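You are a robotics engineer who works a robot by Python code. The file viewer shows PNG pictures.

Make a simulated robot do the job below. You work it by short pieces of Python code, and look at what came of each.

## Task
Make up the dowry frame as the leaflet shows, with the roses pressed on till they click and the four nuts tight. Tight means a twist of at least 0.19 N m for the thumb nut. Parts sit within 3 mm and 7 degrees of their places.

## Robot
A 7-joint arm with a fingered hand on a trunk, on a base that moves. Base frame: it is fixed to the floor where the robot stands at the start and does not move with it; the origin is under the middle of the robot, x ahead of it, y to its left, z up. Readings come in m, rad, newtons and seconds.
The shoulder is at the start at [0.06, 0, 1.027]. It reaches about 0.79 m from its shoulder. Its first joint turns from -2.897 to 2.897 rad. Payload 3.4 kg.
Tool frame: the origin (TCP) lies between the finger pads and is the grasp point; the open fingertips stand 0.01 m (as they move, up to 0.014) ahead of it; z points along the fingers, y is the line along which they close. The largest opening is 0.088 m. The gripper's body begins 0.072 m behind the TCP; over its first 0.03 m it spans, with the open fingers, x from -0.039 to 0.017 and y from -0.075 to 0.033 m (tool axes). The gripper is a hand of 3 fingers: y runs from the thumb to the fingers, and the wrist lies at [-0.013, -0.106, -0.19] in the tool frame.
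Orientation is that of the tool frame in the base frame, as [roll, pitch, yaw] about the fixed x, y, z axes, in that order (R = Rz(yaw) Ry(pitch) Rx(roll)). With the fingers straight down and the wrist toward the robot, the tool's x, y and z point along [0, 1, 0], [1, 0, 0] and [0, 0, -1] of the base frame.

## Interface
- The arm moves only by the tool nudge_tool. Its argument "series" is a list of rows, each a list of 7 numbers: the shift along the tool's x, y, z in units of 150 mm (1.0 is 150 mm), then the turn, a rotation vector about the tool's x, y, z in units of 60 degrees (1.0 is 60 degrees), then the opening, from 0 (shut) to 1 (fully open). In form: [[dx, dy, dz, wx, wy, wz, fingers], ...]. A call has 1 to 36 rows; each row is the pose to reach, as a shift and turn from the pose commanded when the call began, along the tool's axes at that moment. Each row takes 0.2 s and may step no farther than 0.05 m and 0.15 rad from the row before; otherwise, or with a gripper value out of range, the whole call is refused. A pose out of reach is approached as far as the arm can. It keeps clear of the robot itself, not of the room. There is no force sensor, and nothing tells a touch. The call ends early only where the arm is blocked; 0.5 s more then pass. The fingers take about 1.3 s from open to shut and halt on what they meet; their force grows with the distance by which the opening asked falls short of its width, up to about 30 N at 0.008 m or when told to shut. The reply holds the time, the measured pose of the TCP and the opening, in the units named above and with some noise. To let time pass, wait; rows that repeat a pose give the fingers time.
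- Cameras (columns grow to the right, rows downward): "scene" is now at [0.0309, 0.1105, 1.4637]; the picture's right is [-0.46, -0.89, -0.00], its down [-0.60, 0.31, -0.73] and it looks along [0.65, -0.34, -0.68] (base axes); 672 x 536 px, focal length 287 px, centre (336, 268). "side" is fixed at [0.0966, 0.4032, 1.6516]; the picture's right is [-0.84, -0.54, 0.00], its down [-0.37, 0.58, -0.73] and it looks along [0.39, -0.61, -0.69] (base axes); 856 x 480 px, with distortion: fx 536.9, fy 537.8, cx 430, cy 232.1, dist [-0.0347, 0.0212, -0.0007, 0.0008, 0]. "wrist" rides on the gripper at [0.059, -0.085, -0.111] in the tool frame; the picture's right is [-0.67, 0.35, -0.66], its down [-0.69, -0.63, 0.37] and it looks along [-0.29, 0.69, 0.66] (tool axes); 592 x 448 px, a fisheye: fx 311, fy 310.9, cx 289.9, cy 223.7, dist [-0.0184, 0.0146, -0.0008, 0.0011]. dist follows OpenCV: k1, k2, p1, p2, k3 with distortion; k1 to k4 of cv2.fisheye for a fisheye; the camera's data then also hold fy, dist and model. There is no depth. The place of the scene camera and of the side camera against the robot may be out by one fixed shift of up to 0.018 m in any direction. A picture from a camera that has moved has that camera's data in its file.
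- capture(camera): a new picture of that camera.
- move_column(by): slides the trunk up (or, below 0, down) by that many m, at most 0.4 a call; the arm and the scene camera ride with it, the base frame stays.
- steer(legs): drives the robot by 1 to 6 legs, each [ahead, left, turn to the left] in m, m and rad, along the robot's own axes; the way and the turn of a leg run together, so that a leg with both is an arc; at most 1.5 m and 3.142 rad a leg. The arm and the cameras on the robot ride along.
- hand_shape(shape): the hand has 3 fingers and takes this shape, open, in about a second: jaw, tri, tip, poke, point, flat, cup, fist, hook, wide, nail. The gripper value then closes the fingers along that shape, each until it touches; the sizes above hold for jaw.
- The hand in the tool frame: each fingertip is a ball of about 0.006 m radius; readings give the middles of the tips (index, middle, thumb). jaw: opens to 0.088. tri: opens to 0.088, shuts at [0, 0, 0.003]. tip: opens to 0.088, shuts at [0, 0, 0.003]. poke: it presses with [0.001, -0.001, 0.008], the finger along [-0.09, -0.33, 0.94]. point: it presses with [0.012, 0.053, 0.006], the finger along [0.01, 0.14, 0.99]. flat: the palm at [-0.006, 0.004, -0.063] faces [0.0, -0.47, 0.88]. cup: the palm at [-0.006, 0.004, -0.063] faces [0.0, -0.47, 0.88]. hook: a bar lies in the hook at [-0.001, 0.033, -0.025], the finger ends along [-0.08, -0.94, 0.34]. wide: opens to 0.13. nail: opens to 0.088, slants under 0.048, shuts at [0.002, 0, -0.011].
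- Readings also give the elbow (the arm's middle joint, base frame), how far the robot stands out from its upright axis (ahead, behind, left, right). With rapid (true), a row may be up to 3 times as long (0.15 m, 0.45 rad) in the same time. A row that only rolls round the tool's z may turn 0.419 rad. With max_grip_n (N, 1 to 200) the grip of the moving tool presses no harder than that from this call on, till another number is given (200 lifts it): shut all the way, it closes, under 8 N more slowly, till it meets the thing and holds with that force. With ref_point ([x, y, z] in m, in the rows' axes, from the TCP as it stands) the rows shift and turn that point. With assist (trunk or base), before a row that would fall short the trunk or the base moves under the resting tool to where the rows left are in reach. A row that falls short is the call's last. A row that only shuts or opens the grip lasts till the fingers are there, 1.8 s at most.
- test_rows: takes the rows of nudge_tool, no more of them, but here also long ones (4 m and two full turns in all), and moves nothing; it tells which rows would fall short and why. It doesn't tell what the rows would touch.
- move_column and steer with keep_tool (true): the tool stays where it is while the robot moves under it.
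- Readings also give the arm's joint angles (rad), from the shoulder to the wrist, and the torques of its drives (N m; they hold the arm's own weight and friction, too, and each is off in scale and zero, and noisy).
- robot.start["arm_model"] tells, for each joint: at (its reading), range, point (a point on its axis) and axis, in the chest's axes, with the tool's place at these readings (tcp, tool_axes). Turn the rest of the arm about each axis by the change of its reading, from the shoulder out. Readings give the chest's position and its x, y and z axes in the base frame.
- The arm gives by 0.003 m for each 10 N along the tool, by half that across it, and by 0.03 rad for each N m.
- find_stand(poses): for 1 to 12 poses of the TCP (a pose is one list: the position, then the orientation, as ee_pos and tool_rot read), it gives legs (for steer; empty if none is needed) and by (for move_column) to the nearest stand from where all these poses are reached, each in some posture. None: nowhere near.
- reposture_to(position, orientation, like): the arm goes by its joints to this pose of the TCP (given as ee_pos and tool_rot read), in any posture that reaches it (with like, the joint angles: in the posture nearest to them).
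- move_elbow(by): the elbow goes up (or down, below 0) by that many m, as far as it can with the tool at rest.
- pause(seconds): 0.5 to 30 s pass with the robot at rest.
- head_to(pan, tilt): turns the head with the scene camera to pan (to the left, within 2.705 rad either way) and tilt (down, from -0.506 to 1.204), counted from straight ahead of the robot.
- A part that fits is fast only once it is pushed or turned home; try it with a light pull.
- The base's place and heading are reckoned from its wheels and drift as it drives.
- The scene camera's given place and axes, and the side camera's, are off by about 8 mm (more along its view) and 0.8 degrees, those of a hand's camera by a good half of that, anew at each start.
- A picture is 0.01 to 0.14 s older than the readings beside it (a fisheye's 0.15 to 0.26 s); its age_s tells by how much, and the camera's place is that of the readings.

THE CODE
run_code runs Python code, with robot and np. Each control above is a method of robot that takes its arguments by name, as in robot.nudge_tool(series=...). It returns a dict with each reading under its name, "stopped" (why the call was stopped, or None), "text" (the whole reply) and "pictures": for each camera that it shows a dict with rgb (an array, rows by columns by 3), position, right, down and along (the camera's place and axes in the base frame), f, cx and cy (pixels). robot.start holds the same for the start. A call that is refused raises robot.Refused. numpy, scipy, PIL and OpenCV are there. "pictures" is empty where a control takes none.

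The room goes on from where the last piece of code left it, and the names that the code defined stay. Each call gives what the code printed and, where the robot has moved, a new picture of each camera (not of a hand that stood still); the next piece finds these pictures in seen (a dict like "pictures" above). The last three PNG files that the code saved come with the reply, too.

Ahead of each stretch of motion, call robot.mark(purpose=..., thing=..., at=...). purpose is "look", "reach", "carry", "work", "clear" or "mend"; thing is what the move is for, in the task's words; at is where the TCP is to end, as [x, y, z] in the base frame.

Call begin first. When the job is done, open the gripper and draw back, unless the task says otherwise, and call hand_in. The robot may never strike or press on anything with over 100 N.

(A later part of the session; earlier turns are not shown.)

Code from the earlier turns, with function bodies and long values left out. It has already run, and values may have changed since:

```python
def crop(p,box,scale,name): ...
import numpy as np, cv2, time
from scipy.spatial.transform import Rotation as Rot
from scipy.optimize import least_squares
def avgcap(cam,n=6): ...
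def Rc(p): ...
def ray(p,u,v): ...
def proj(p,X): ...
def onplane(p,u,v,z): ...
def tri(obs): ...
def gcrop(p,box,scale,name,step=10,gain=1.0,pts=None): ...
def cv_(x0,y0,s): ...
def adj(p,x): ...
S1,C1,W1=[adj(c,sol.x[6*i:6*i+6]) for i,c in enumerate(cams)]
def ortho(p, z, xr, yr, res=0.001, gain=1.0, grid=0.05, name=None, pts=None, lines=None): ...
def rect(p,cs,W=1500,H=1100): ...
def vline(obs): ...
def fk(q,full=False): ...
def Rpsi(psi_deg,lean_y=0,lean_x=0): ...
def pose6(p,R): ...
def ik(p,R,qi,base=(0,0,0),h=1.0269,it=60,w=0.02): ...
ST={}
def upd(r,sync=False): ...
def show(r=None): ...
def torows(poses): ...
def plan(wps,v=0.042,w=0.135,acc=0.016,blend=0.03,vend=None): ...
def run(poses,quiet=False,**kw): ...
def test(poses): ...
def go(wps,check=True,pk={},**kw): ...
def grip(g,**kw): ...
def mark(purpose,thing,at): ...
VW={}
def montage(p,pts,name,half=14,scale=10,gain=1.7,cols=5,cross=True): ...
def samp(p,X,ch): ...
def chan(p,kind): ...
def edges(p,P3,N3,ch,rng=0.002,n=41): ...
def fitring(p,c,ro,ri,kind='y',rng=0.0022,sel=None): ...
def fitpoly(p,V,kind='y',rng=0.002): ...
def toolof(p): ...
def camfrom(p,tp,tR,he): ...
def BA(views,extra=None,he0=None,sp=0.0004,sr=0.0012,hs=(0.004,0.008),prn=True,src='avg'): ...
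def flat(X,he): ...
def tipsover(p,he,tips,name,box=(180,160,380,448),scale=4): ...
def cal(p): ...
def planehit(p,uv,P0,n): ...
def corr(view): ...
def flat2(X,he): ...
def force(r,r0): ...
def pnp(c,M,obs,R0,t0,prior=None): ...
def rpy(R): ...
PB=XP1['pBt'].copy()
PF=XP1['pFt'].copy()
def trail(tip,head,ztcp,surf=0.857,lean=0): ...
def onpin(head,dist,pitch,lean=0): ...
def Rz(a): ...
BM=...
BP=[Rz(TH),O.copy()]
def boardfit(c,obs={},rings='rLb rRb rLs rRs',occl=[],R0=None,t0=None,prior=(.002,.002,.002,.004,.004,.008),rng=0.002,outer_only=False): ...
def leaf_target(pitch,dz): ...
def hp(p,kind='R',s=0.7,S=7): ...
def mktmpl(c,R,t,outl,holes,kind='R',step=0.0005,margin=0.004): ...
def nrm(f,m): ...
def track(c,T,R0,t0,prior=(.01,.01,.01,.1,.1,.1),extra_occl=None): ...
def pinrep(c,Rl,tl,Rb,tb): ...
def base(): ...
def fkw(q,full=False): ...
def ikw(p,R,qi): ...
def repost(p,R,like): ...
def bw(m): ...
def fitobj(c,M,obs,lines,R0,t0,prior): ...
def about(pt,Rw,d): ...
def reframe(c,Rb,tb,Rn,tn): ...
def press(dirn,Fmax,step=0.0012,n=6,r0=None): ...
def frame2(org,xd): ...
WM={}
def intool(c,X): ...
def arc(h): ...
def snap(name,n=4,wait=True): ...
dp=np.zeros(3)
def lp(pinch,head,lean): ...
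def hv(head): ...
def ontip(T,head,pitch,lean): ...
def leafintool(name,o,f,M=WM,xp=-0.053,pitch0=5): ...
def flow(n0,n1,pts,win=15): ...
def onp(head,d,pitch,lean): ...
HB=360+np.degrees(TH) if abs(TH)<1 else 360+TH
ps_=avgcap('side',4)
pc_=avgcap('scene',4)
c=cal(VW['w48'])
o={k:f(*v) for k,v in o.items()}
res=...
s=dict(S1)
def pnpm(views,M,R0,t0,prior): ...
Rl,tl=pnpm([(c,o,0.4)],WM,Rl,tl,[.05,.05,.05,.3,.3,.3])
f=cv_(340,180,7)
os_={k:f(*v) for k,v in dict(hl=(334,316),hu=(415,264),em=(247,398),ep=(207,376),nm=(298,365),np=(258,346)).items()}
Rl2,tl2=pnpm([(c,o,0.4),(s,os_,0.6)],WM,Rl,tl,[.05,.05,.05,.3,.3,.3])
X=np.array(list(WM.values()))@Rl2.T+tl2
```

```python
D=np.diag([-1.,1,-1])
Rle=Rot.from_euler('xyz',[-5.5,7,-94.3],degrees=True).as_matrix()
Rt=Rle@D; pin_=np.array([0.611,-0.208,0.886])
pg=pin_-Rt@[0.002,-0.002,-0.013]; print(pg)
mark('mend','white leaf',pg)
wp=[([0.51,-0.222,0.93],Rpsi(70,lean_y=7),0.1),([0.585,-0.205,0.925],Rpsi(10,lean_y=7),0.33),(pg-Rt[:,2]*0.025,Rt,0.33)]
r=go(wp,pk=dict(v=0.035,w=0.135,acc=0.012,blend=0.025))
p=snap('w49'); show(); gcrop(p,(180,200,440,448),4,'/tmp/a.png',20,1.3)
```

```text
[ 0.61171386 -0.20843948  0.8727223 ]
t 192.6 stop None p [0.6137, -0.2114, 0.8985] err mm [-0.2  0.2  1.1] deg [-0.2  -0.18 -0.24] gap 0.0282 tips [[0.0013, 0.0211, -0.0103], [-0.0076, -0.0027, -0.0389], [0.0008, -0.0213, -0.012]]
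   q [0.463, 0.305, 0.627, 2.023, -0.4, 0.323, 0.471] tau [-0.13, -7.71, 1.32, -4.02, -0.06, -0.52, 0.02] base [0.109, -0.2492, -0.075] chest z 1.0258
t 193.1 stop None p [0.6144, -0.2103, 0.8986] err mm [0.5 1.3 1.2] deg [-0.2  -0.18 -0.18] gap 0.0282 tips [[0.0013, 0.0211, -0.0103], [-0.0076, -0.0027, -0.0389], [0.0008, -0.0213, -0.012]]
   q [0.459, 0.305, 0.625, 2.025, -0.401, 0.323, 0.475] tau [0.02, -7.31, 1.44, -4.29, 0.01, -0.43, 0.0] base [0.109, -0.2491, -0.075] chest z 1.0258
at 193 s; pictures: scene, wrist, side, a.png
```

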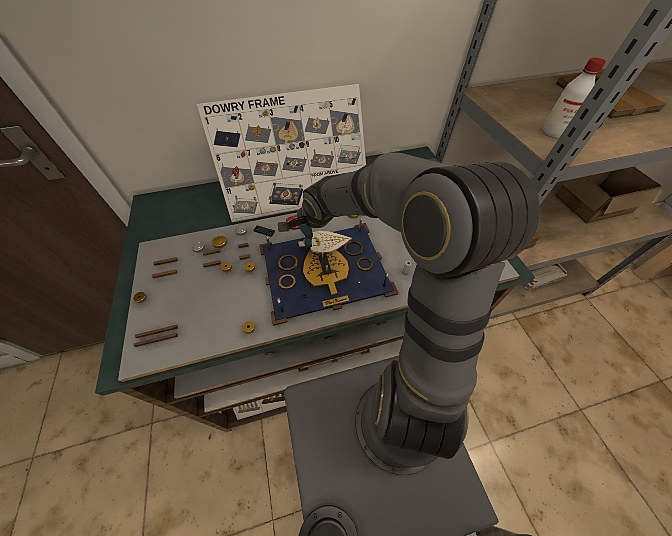

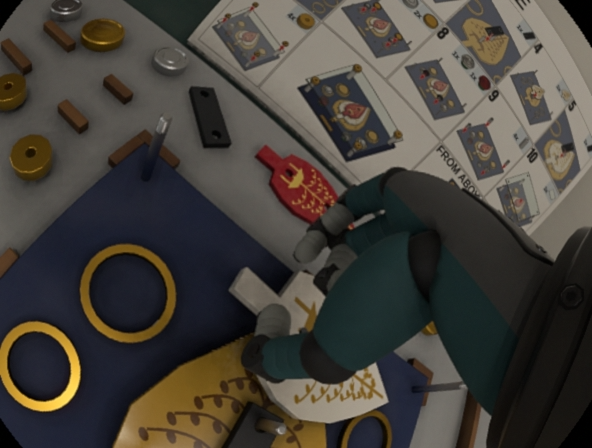

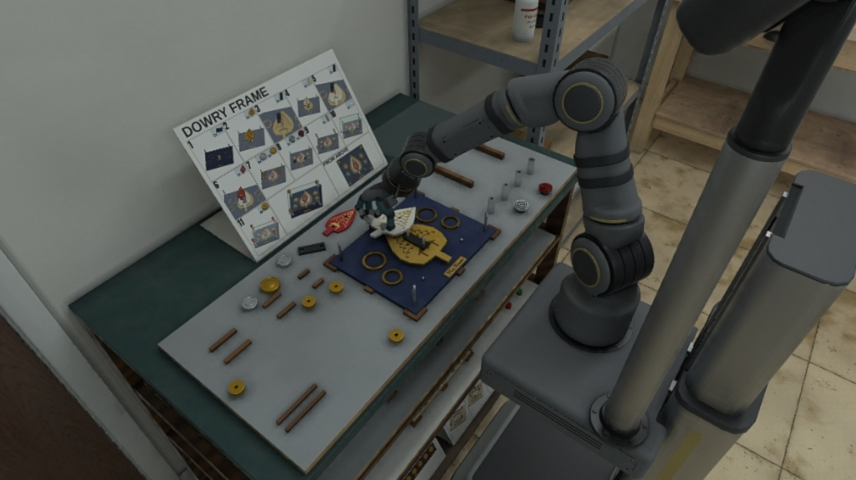

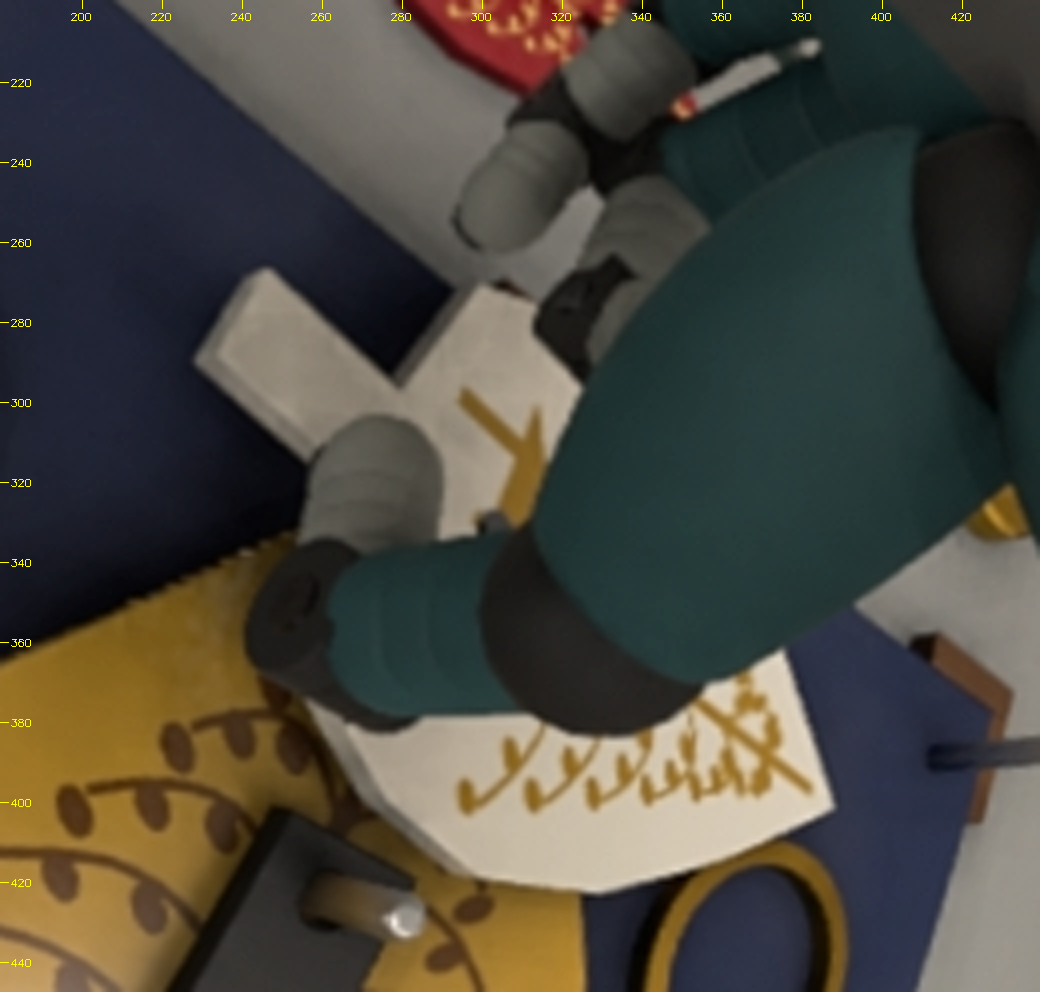

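```python
c49=cal(VW['w49']); f=cv_(180,200,4)
o49={k:f(*v) for k,v in dict(ep=(267,266),em=(214,356),np=(404,389),sp=(481,283),fp=(464,394),vp=(539,405),v2m=(387,804),v3m=(469,876),v4m=(598,893),tip=(835,805),b1m=(468,797),b2m=(533,794),b3m=(593,792),vt=(809,791)).items()}
Rb,tb=boardfit(c49,{'pBt':f(405,917)},'rLb rLs',[])
print(tb,rpy(Rb))
Ra,ta=pnpm([(c49,o49,0.4)],WM,Rl,tl,[.05,.05,.05,.3,.3,.3])
print(ta,rpy(Ra),'pinch',ta+Ra@[-0.053,0,0],'tip',ta+Ra@WM['tip'])
Ra2,ta2=pnpm([(c49,o49,0.4),(c,o,0.6)],WM,Rl,tl,[.05,.05,.05,.3,.3,.3])
print(ta2,rpy(Ra2),'pinch',ta2+Ra2@[-0.053,0,0],'tip',ta2+Ra2@WM['tip'])
for R_,t_ in ((Ra,ta),(Ra2,ta2)):
    print({k:np.round(Rb.T@(t_+R_@WM[k]-tb)*1e3,1).tolist() for k in ['tip','v3m','v2p','em']}, 'tool',np.round(intool(c49,t_+R_@[-0.053,0,0])*1e3,1),rpy(D@c49['tR'].T@R_))
```

```text
board shift [-0.2 -1.9  0.6 -0.4 -0.7  2.5] edge pts 183 med px 0.13 {'pBt': [-0.1, -1.2]}
[ 0.53621104 -0.23737237  0.86661276] [-0.02 -0.04 -3.71]
[ 1.   1.5  1.9 -1.7 -2.   1.   0.6  0.2 -1.3 -0.6 -0.  -3.4 -1.3 -2.8
  6.4  1.2  2.3 -1.8 -1.   0.1 -0.9  2.3 -0.7  0.8 -0.5  0.8  2.3 -0.9]
[ 0.60569314 -0.25983709  0.88137259] [ -6.08   8.44 -94.33] pinch [ 0.60964815 -0.2075598   0.88914709] tip [ 0.60012627 -0.33341984  0.8704296 ]
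[ 2.8  1.1  3.9 -2.9 -0.9  0.5  1.2  0.8 -0.5 -0.7  0.5 -3.2 -0.  -4.7
  7.4 -0.3  3.1 -2.6 -0.7  0.7  0.1  0.8  0.2 -0.3  0.2  0.   2.6 -0.4
 -0.2 -0.1 -1.5 -1.6 -0.4 -1.1 -0.7 -0.8 -2.3  0.5 -0.6 -1.5 -2.1 -1.7
 -0.9 -2.  -1.4 -1.7 -0.4  1.4 -0.8 -0.4 -0.2 -0.6 -0.  -0.8 -2.3 -3.2
  1.  -1.2]
[ 0.60603661 -0.26027277  0.88089609] [ -6.47   8.23 -94.63] pinch [ 0.61027444 -0.20799039  0.8884851 ] tip [ 0.60007166 -0.33386269  0.8702142 ]
{'tip': [70.0, -91.7, 3.7], 'v3m': [28.9, -16.4, 19.4], 'v2p': [110.4, 2.6, 13.6], 'em': [64.7, 48.5, 25.3]} tool [ 1.2 -3.3  9.9] [-0.75  1.62  0.25]
{'tip': [70.0, -92.2, 3.5], 'v3m': [29.3, -16.6, 19.2], 'v2p': [110.9, 2.1, 12.7], 'em': [65.4, 48.2, 24.6]} tool [ 0.7 -2.6 10.5] [-1.11  1.45 -0.07]
at 193 s; pictures: none, as the robot has not moved
```

```python
Rm=Rot.from_matrix([Ra,Ra2]).mean().as_matrix(); pm=((ta+Ra@[-0.053,0,0])+(ta2+Ra2@[-0.053,0,0]))/2
Rt=Rm@D
Rcmd=Rt@c49['tR'].T@ST['Rc']
pg=pm-Rt@[0.002,-0.0015,-0.013]+(ST['pc']-c49['tp'])
print(pg,ST['pc']-c49['tp'])
mark('mend','white leaf',pg)
r=go([(pg,Rcmd,0.30)],pk=dict(v=0.012,acc=0.008))
p=snap('w50'); show(); gcrop(p,(200,200,440,448),4,'/tmp/a.png',20,1.3)
```

```text
[ 0.61020048 -0.20934013  0.87449269] [ 0.00017591 -0.00147769 -0.00108564]
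t 194.2 stop None p [0.6104, -0.2083, 0.8755] err mm [0.2 1.  1. ] deg [ 0.29  0.05 -0.26] gap 0.0272 tips [[0.0007, 0.0202, -0.0106], [-0.0076, -0.0027, -0.0389], [0.0008, -0.0197, -0.0121]]
   q [0.454, 0.361, 0.606, 2.042, -0.408, 0.269, 0.475] tau [0.07, -7.11, 1.65, -3.94, 0.06, -0.53, -0.01] base [0.109, -0.2492, -0.075] chest z 1.0258
t 194.7 stop None p [0.6103, -0.2082, 0.8754] err mm [0.1 1.1 0.9] deg [ 0.29  0.05 -0.26] gap 0.0272 tips [[0.0007, 0.0202, -0.0106], [-0.0076, -0.0027, -0.0389], [0.0008, -0.0197, -0.0121]]
   q [0.454, 0.361, 0.606, 2.042, -0.408, 0.269, 0.475] tau [-0.13, -7.62, 1.58, -4.08, -0.02, -0.44, 0.02] base [0.109, -0.2492, -0.075] chest z 1.0258
at 195 s; pictures: scene, wrist, side, a.png
```

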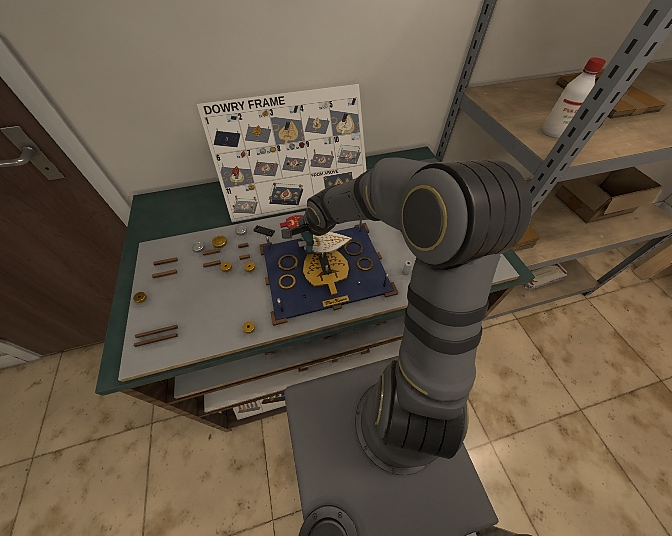

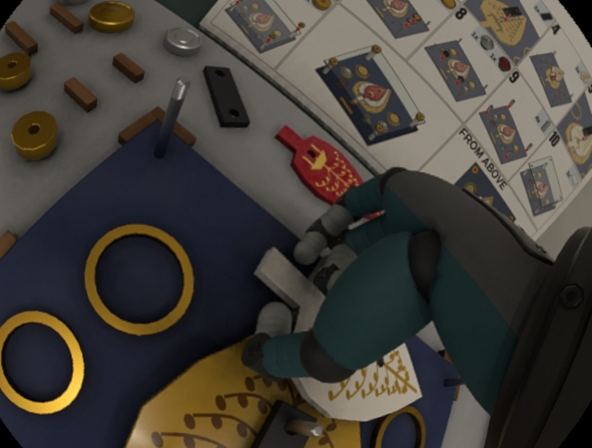

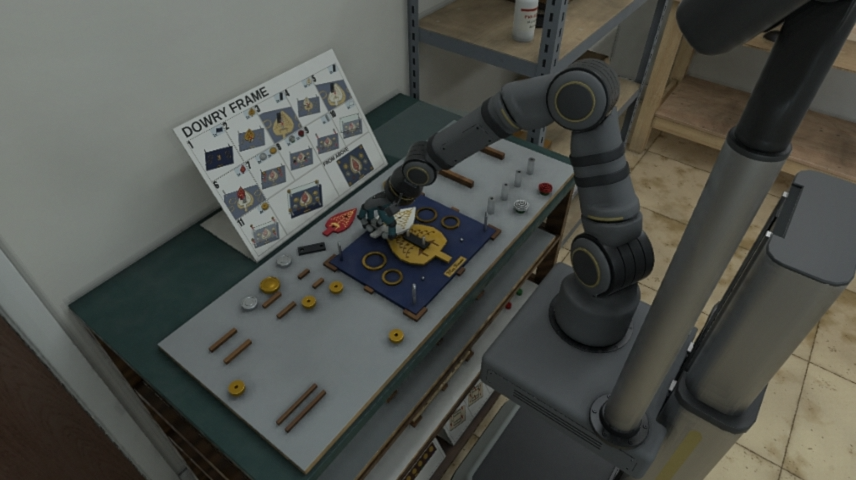

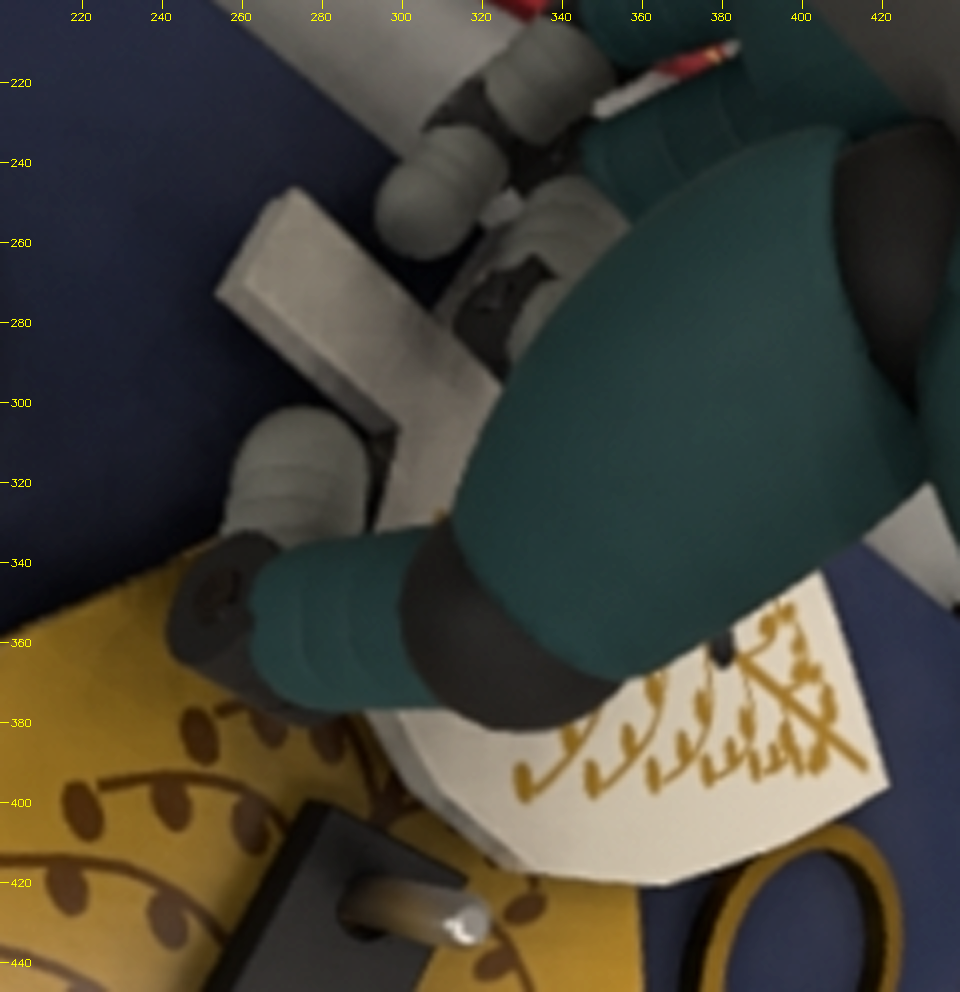

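```python
c,Rl,tl=leafintool('w50',dict(ep=(297,186),em=(240,283),nm=(398,425),v2m=(443,789),v3m=(535,871),v4m=(665,885),tip=(890,786),b1m=(523,781),b2m=(592,779),b3m=(654,775),vt=(865,769)),cv_(200,200,4),pitch0=0)
zt=intool(c,tl+Rl@[-0.053,0,0])[2]
if -0.0148<zt<-0.012:
    r=grip(0.0,max_grip_n=7)
    p=snap('w51'); show(); gcrop(p,(200,200,440,448),4,'/tmp/a.png',20,1.3)
```

```text
{'ep': [-0.5, 0.9], 'em': [0.5, -0.5], 'nm': [0.2, -0.1], 'v2m': [-1.6, -0.5], 'v3m': [0.8, 0.6], 'v4m': [-0.1, -0.5], 'tip': [-0.2, -0.1], 'b1m': [0.1, 1.4], 'b2m': [-0.1, 0.0], 'b3m': [-0.3, 0.2], 'vt': [1.0, -0.1]}
w50 stem top in tool [  3.4  -1.6 -12.6] rel rpy [-0.28 -0.68 -0.04] world [ 0.6057 -0.2597  0.8809] [ -6.79   8.07 -94.47] tip [ 0.6    -0.3334  0.8704]
t 196.5 stop None p [0.6103, -0.2082, 0.8754] err mm [0.1 1.1 0.9] deg [ 0.29  0.05 -0.26] gap 0.0089 tips [[0.0028, 0.0082, -0.0094], [-0.0066, -0.0033, -0.0451], [0.0017, -0.0139, -0.013]]
   q [0.454, 0.361, 0.606, 2.042, -0.408, 0.269, 0.475] tau [-0.11, -7.63, 1.65, -4.18, 0.0, -0.47, 0.01] base [0.109, -0.2492, -0.075] chest z 1.0258
t 197.0 stop None p [0.6103, -0.2082, 0.8754] err mm [0.1 1.1 0.9] deg [ 0.29  0.05 -0.26] gap 0.0088 tips [[0.0028, 0.0082, -0.0094], [-0.0071, -0.0028, -0.0485], [0.0017, -0.0139, -0.013]]
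   q [0.454, 0.361, 0.606, 2.042, -0.408, 0.269, 0.475] tau [-0.11, -7.69, 1.6, -4.16, 0.0, -0.46, 0.02] base [0.109, -0.2492, -0.075] chest z 1.0258
at 197 s; pictures: scene, wrist, side, a.png
```

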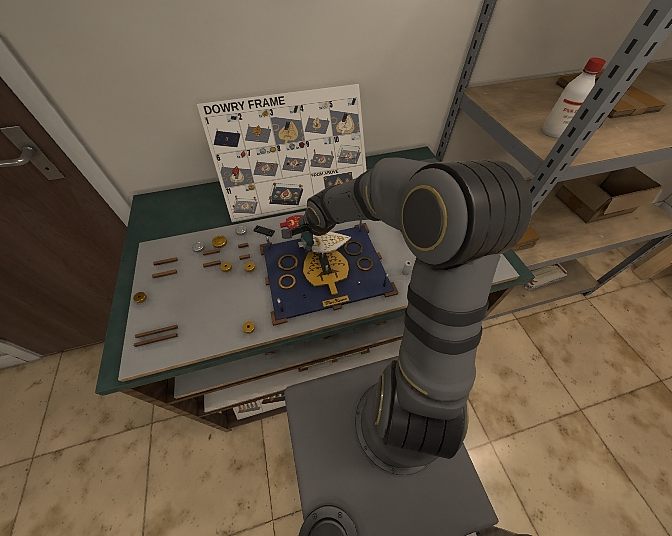

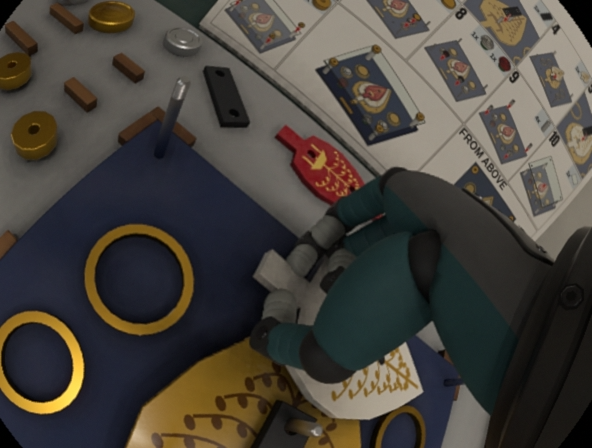

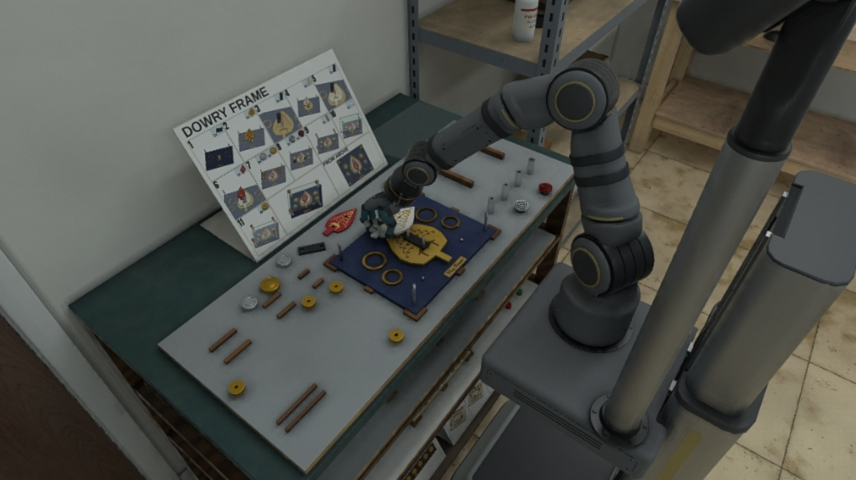

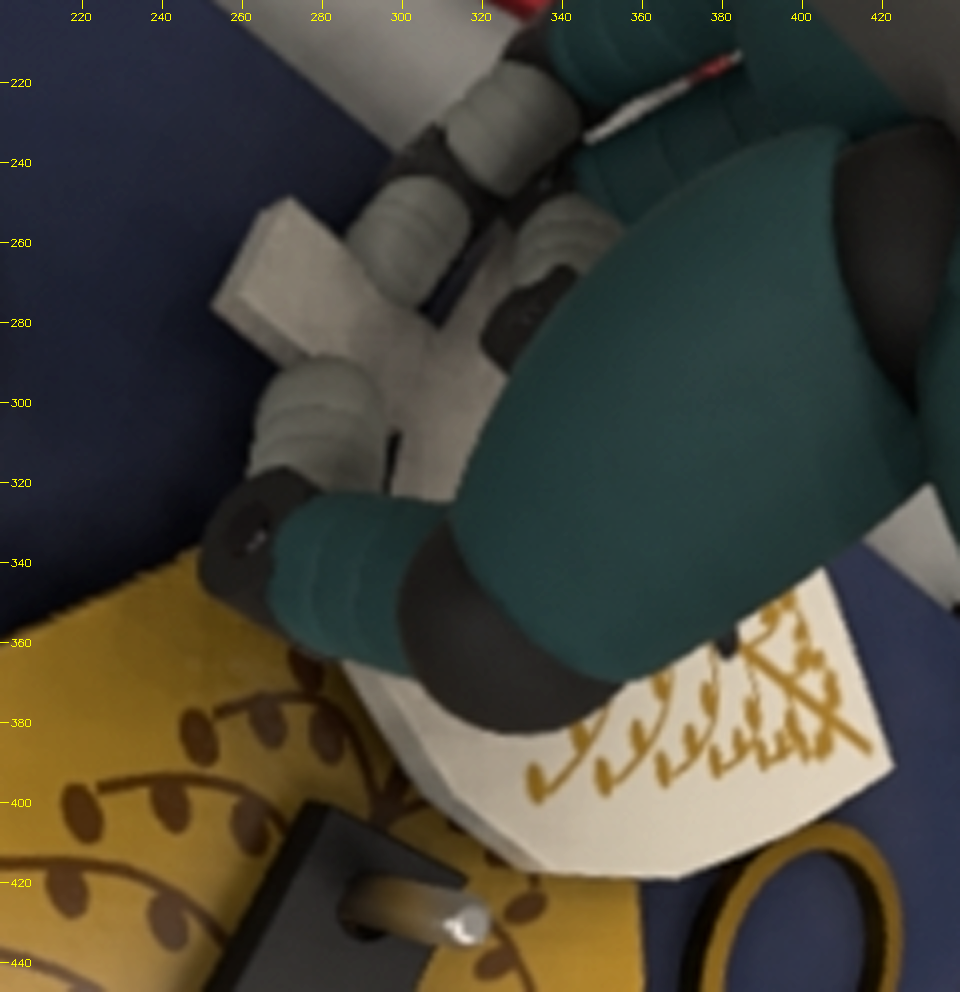

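```python
c,Rl,tl=leafintool('w51',dict(ep=(292,196),em=(234,291),np=(437,333),nm=(400,432),v2m=(463,790),v3m=(552,867),v4m=(678,878),tip=(893,766),b1m=(536,782),b2m=(604,776),b3m=(664,768),vt=(869,751)),cv_(200,200,4),pitch0=0)
gcrop(VW['w51'],(235,235,335,335),10,'/tmp/a.png',10,1.8)
```

```text
{'ep': [-0.9, 0.3], 'em': [1.4, 0.1], 'np': [0.1, -0.6], 'nm': [0.1, -0.6], 'v2m': [-2.7, 0.0], 'v3m': [0.7, 0.9], 'v4m': [0.0, -1.0], 'tip': [-0.2, 0.2], 'b1m': [0.2, 0.8], 'b2m': [-0.3, -0.4], 'b3m': [-0.4, 0.0], 'vt': [0.7, 0.0]}
w51 stem top in tool [  3.3  -2.4 -12.6] rel rpy [-1.57 -0.64  1.9 ] world [ 0.6067 -0.2598  0.8808] [ -7.77   8.32 -92.53] tip [ 0.6034 -0.3336  0.87  ]
at 197 s; pictures: a.png
```

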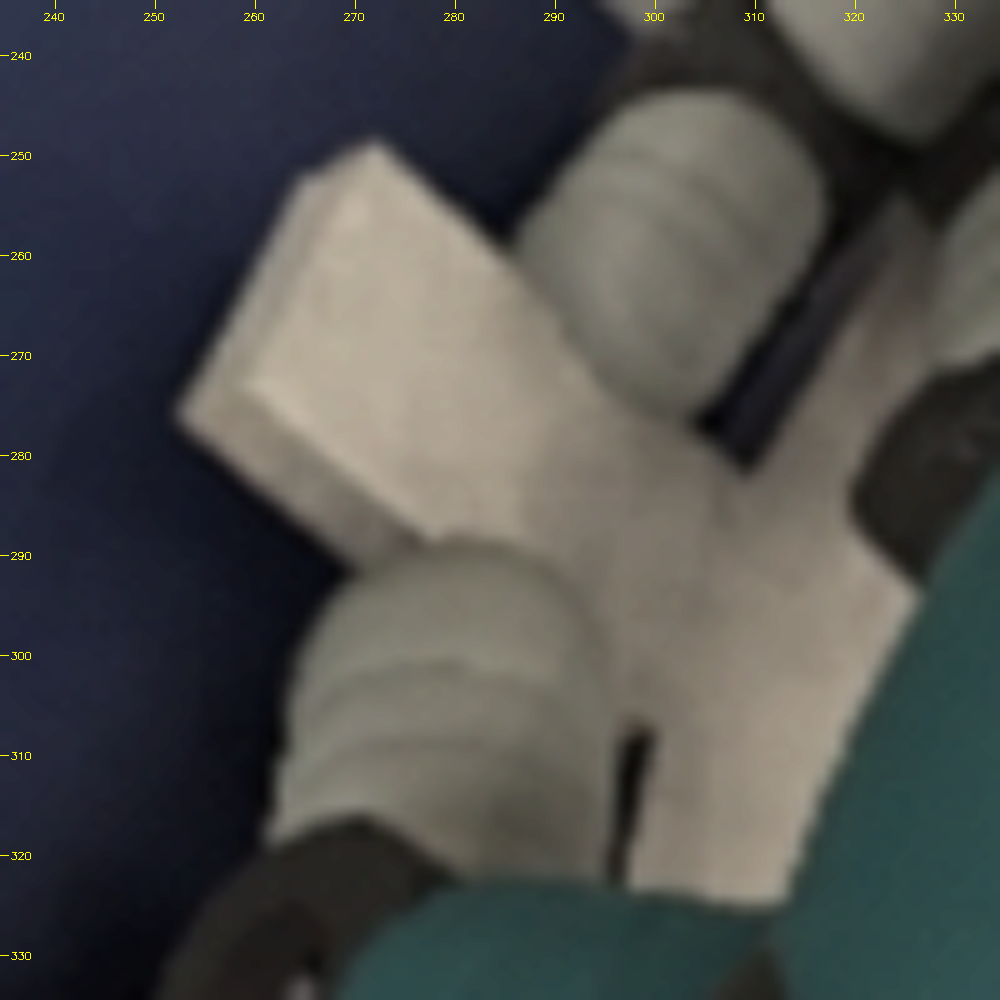

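```python
Pt=np.array([0.0022,-0.0024,-0.0106]); XP=-0.0519; Lh=0.0746-XP
OUTW=np.array([WM[k][:2] for k in ['ep','np','sp','v2p','v3p','v4p','v5p','tip','v5m','v4m','v3m','v2m','sm','nm','em']])
def simleaf(ps,OUT,XP,Lh,surf,dyaw=0,verbose=True):
    for P_,R_,_ in ps:
        pn=P_-dp+R_@Pt; hd=-R_[:,0]; hd=np.degrees(np.arctan2(hd[1],hd[0]))%360+dyaw; h=hv(hd); l=np.array([-h[1],h[0],0])
        pit=np.arcsin((pn[2]-0.002-surf)/Lh); s=''
        for nm,Q in (('B',PB),('F',PF)):
            d=(Q-pn)@h; y=(Q-pn)@l; x=XP+d/np.cos(pit)
            ins=cv2.pointPolygonTest(np.float32(OUT*1e3),(float(x*1e3),float(y*1e3)),True)
            clr=pn[2]-0.002-d*np.tan(pit)-0.9015
            s+=f' | {nm}: x {x*1e3:6.1f} y {y*1e3:6.1f} in {ins:5.1f} clr {clr*1e3:5.1f}'
            if ins>-2 and clr<0: pit=np.arctan((pn[2]-0.002-0.9015)/d)
        tip=BP[0].T@(pn+h*Lh*np.cos(pit)-BP[1])
        print(np.round(pn,3),f'hd {hd:5.1f} pit {np.degrees(pit):4.1f} tip {np.round(tip[:2]*1e3)}'+s)
T0=tl+Rl@WM['tip']; T0[2]=0.866
def onp(head,d,pitch,lean,lx=0):
    P_,R_,g=lp(np.r_[(PB-d*hv(head))[:2],0.9015+d*np.tan(np.radians(pitch))+0.002],head,lean); return P_,R_,g
dp=np.array([0,-0.0005,-0.001])
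wp=[ontip(T0,265.6,20,15),ontip(T0,268,28,20),ontip(T0+0.008*-hv(280),282,29,21),onp(296,0.035,38,21),onp(304,0.054,27,20),onp(318,0.058,21,16),onp(333,0.060,16,13),onp(345,0.061,13,10),onp(HB-1.9,0.062,9,6)]
ps=plan(wp,v=0.016,w=0.11,acc=0.005,blend=0.012); ok=test(ps)
simleaf(ps,OUTW,XP,Lh,0.867,1.9)
```

```text
20 rows: every row is in reach
fingertips at the last pose, as now bent (base frame): [[0.494, -0.22, 0.913], [0.507, -0.233, 0.95], [0.493, -0.242, 0.915]]
[ 0.61  -0.209  0.89 ] hd 267.5 pit  9.7 tip [ 74. -94.] | B: x  -21.6 y  -52.7 in -13.2 clr -18.3 | F: x  -22.6 y  -93.0 in -53.2 clr -18.2
[ 0.611 -0.212  0.899] hd 267.4 pit 13.5 tip [ 75. -94.] | B: x  -23.4 y  -54.0 in -14.7 clr -11.5 | F: x  -24.4 y  -94.3 in -54.7 clr -11.3
[ 0.612 -0.215  0.911] hd 267.8 pit 19.6 tip [ 77. -94.] | B: x  -27.0 y  -55.1 in -16.8 clr  -0.4 | F: x  -28.3 y  -95.4 in -56.4 clr   0.1
[ 0.607 -0.221  0.925] hd 270.0 pit 26.1 tip [ 77. -94.] | B: x  -33.8 y  -51.6 in -16.7 clr  13.1 | F: x  -36.9 y  -91.8 in -54.7 clr  14.5
[ 0.596 -0.22   0.928] hd 275.4 pit 27.9 tip [ 77. -91.] | B: x  -37.6 y  -42.0 in  -9.9 clr  17.9 | F: x  -44.9 y  -81.8 in -48.7 clr  21.4
[ 0.584 -0.218  0.929] hd 281.6 pit 28.3 tip [ 75. -87.] | B: x  -37.5 y  -31.2 in  -0.2 clr  18.7 | F: x  -49.7 y  -70.0 in -40.4 clr  24.5
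[ 0.57  -0.215  0.93 ] hd 287.3 pit 28.7 tip [ 72. -80.] | B: x  -32.5 y  -20.1 in   8.1 clr  16.9 | F: x  -49.1 y  -57.6 in -29.1 clr  24.8
[ 0.555 -0.21   0.93 ] hd 292.6 pit 29.0 tip [ 66. -72.] | B: x  -23.2 y   -9.7 in  19.1 clr  12.9 | F: x  -43.8 y  -45.7 in -16.1 clr  22.9
[ 0.541 -0.204  0.931] hd 298.1 pit 29.2 tip [ 61. -62.] | B: x  -11.0 y   -2.1 in  32.6 clr   7.3 | F: x  -35.5 y  -36.2 in  -3.9 clr  19.3
[ 0.529 -0.196  0.931] hd 304.2 pit 29.1 tip [ 58. -48.] | B: x    4.4 y   -1.1 in  37.4 clr  -0.2 | F: x  -24.2 y  -32.8 in   4.4 clr  13.9
[ 0.521 -0.194  0.929] hd 310.3 pit 25.3 tip [ 62. -42.] | B: x   10.5 y   -1.7 in  34.0 clr  -3.9 | F: x  -22.3 y  -30.6 in   7.2 clr  13.3
[ 0.516 -0.196  0.927] hd 316.2 pit 22.7 tip [ 66. -37.] | B: x   11.8 y   -1.7 in  33.3 clr  -5.6 | F: x  -24.1 y  -27.5 in   9.1 clr  12.9
[ 0.511 -0.2    0.925] hd 322.3 pit 20.4 tip [ 71. -32.] | B: x   12.7 y   -1.9 in  32.8 clr  -7.1 | F: x  -25.9 y  -24.3 in  11.2 clr  12.4
[ 0.507 -0.205  0.923] hd 328.4 pit 18.3 tip [ 74. -27.] | B: x   12.9 y   -1.8 in  32.7 clr  -8.2 | F: x  -27.8 y  -20.5 in  12.6 clr  11.8
[ 0.503 -0.209  0.921] hd 334.5 pit 16.3 tip [ 77. -21.] | B: x   13.4 y   -1.9 in  32.3 clr  -9.4 | F: x  -28.9 y  -16.7 in  12.3 clr  11.0
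[ 0.5   -0.215  0.919] hd 340.5 pit 14.7 tip [ 80. -15.] | B: x   13.6 y   -2.0 in  32.2 clr -10.3 | F: x  -29.9 y  -12.7 in  12.0 clr  10.2
[ 0.497 -0.221  0.917] hd 346.5 pit 13.0 tip [81. -8.] | B: x   13.9 y   -2.0 in  32.0 clr -11.2 | F: x  -30.4 y   -8.7 in  12.3 clr   9.2
[ 0.495 -0.226  0.915] hd 351.5 pit 11.0 tip [82. -3.] | B: x   14.0 y   -2.0 in  32.0 clr -12.2 | F: x  -30.4 y   -5.2 in  12.9 clr   7.8
[ 0.494 -0.229  0.914] hd 354.7 pit  9.6 tip [82.  0.] | B: x   14.1 y   -2.0 in  31.9 clr -13.0 | F: x  -30.2 y   -3.0 in  13.7 clr   6.8
[ 0.494 -0.231  0.913] hd 356.1 pit  9.0 tip [82.  2.] | B: x   14.3 y   -2.1 in  31.8 clr -13.4 | F: x  -30.0 y   -2.0 in  14.2 clr   6.4
at 197 s; pictures: scene, wrist, side
```

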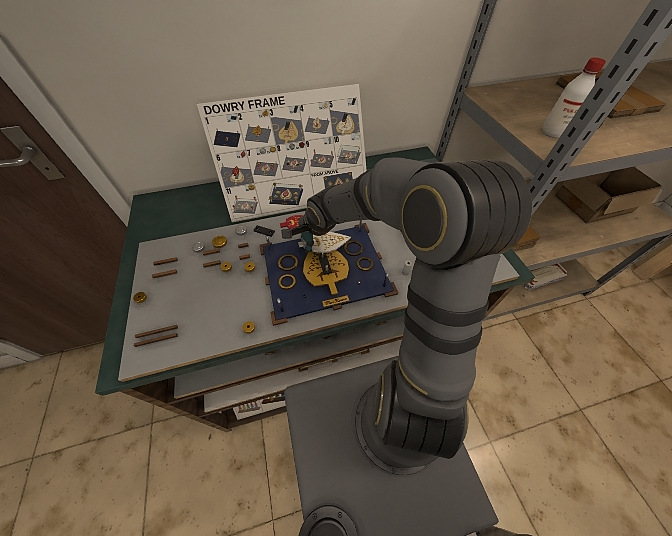

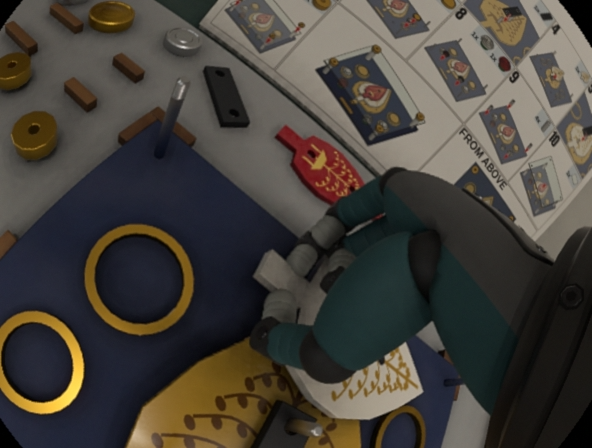

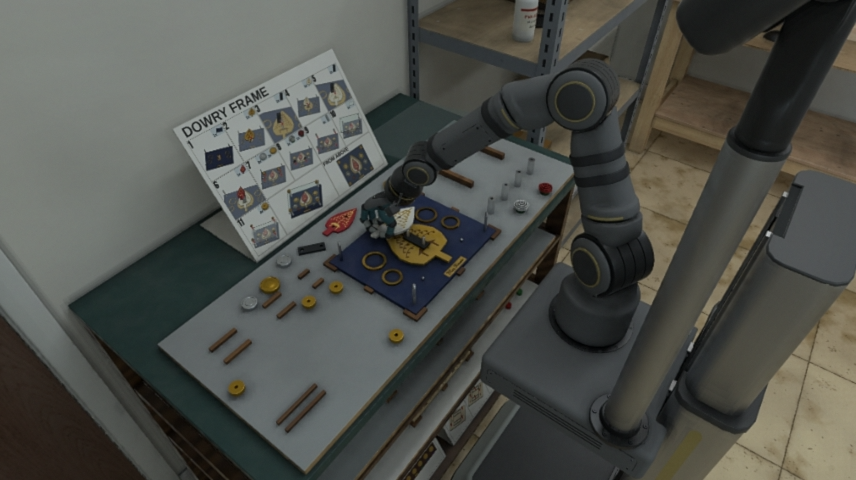

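```python
DY=1.9
def lp(pinch,head,lean):
    R=Rpsi(head-270-DY,lean_y=lean,lean_x=0); return (np.array(pinch)-R@Pt+dp,R,0.0)
wp=[ontip(T0,267.5,20,15),ontip(T0,270,28,20),ontip(T0+0.008*-hv(280),283,29,22),onp(297,0.035,38,22),onp(305,0.054,27,21),onp(319,0.058,21,17),onp(334,0.060,16,13),onp(346,0.061,13,10),onp(HB,0.062,9,7)]
ps=plan(wp,v=0.014,w=0.10,acc=0.005,blend=0.012); ok=test(ps)
if ok:
    mark('carry','white leaf',[0.483,-0.232,0.875])
    r=run(ps)
    p=snap('w52'); show(); gcrop(p,(200,200,440,448),4,'/tmp/a.png',20,1.5)
```

```text
22 rows: every row is in reach
fingertips at the last pose, as now bent (base frame): [[0.494, -0.222, 0.913], [0.507, -0.235, 0.95], [0.493, -0.244, 0.915]]
t 201.9 stop None p [0.4939, -0.232, 0.9029] err mm [-0.9 -1.2  1.4] deg [ 0.08 -0.08  0.04] gap 0.0088 tips [[0.0028, 0.0082, -0.0094], [-0.0061, -0.0014, -0.0492], [0.0017, -0.0139, -0.013]]
   q [1.312, 1.133, 1.552, 1.998, -0.539, 1.112, -1.073] tau [-0.35, -6.59, 6.02, -2.03, 0.38, -0.02, 0.0] base [0.109, -0.2492, -0.075] chest z 1.026
t 202.4 stop None p [0.4939, -0.232, 0.9029] err mm [-0.9 -1.2  1.4] deg [-0.03  0.05  0.05] gap 0.0088 tips [[0.0028, 0.0082, -0.0094], [-0.0061, -0.0014, -0.0492], [0.0017, -0.0139, -0.013]]
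   q [1.311, 1.133, 1.552, 1.998, -0.539, 1.112, -1.073] tau [-0.16, -7.23, 5.97, -1.78, 0.43, -0.14, 0.06] base [0.109, -0.2492, -0.075] chest z 1.026
at 202 s; pictures: scene, wrist, side, a.png
```

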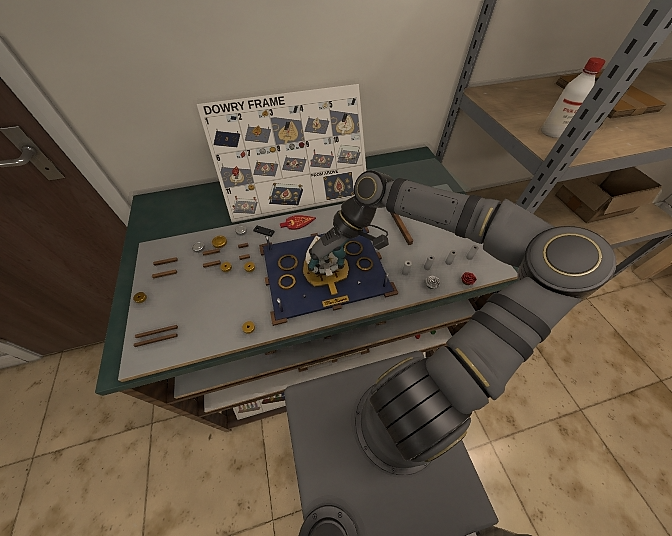

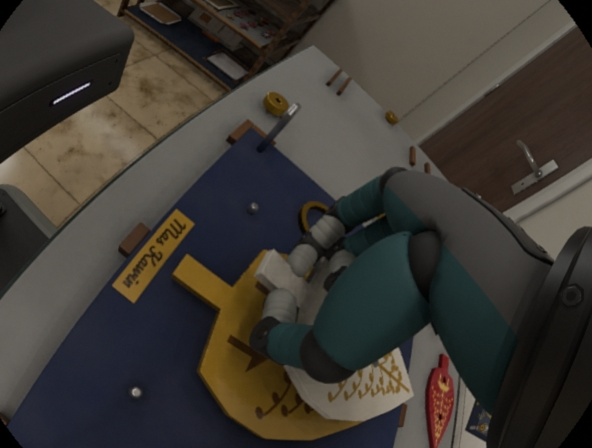

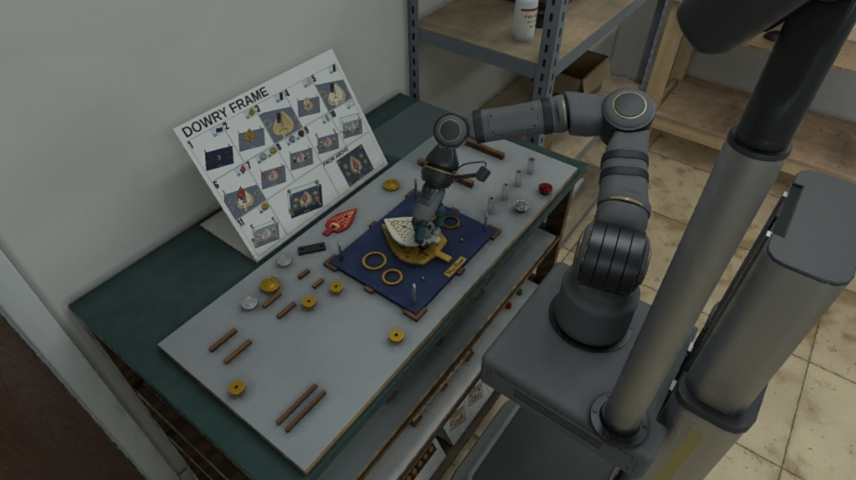

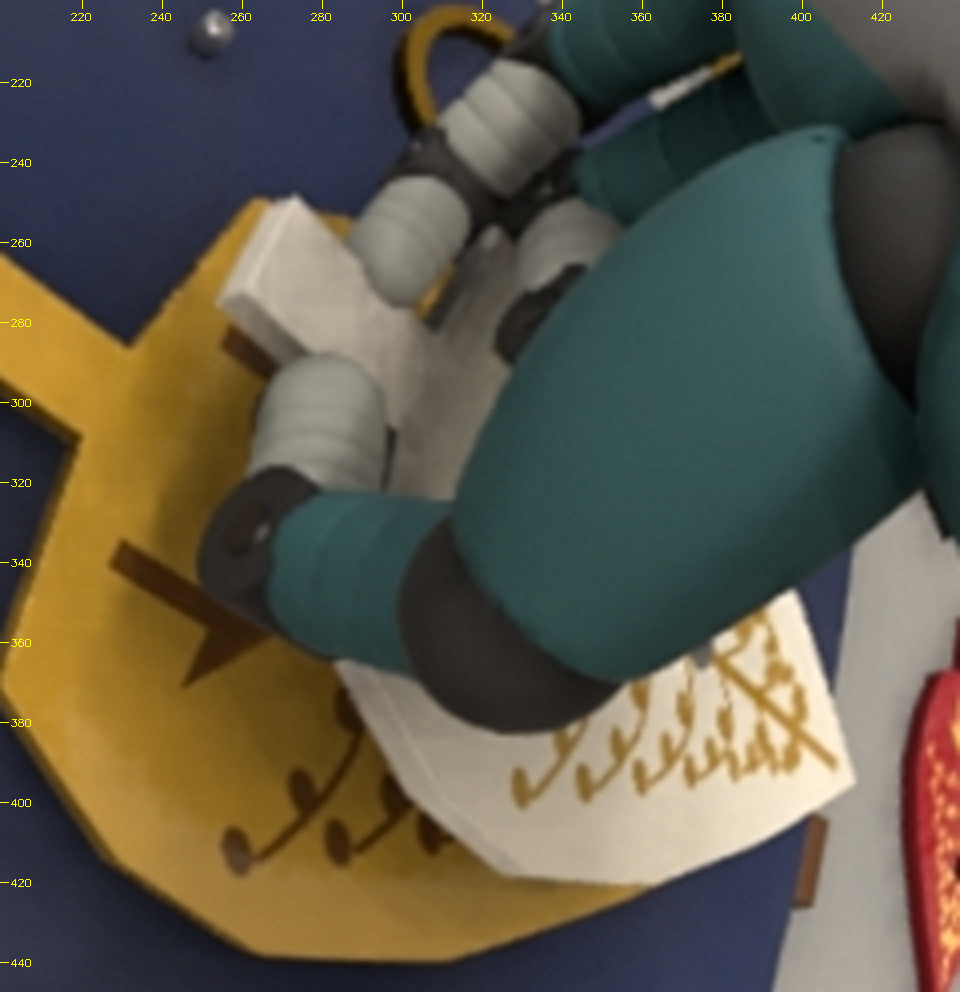

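```python
gcrop(VW['w52'],(90,80,330,310),4,'/tmp/a.png',20,1.5)
gcrop(VW['w52'],(100,290,300,448),5,'/tmp/b.png',20,1.5)
gcrop(VW['w52'],(275,325,435,448),7,'/tmp/c.png',10,1.3)
```

```text
at 202 s; pictures: a.png, b.png, c.png
```

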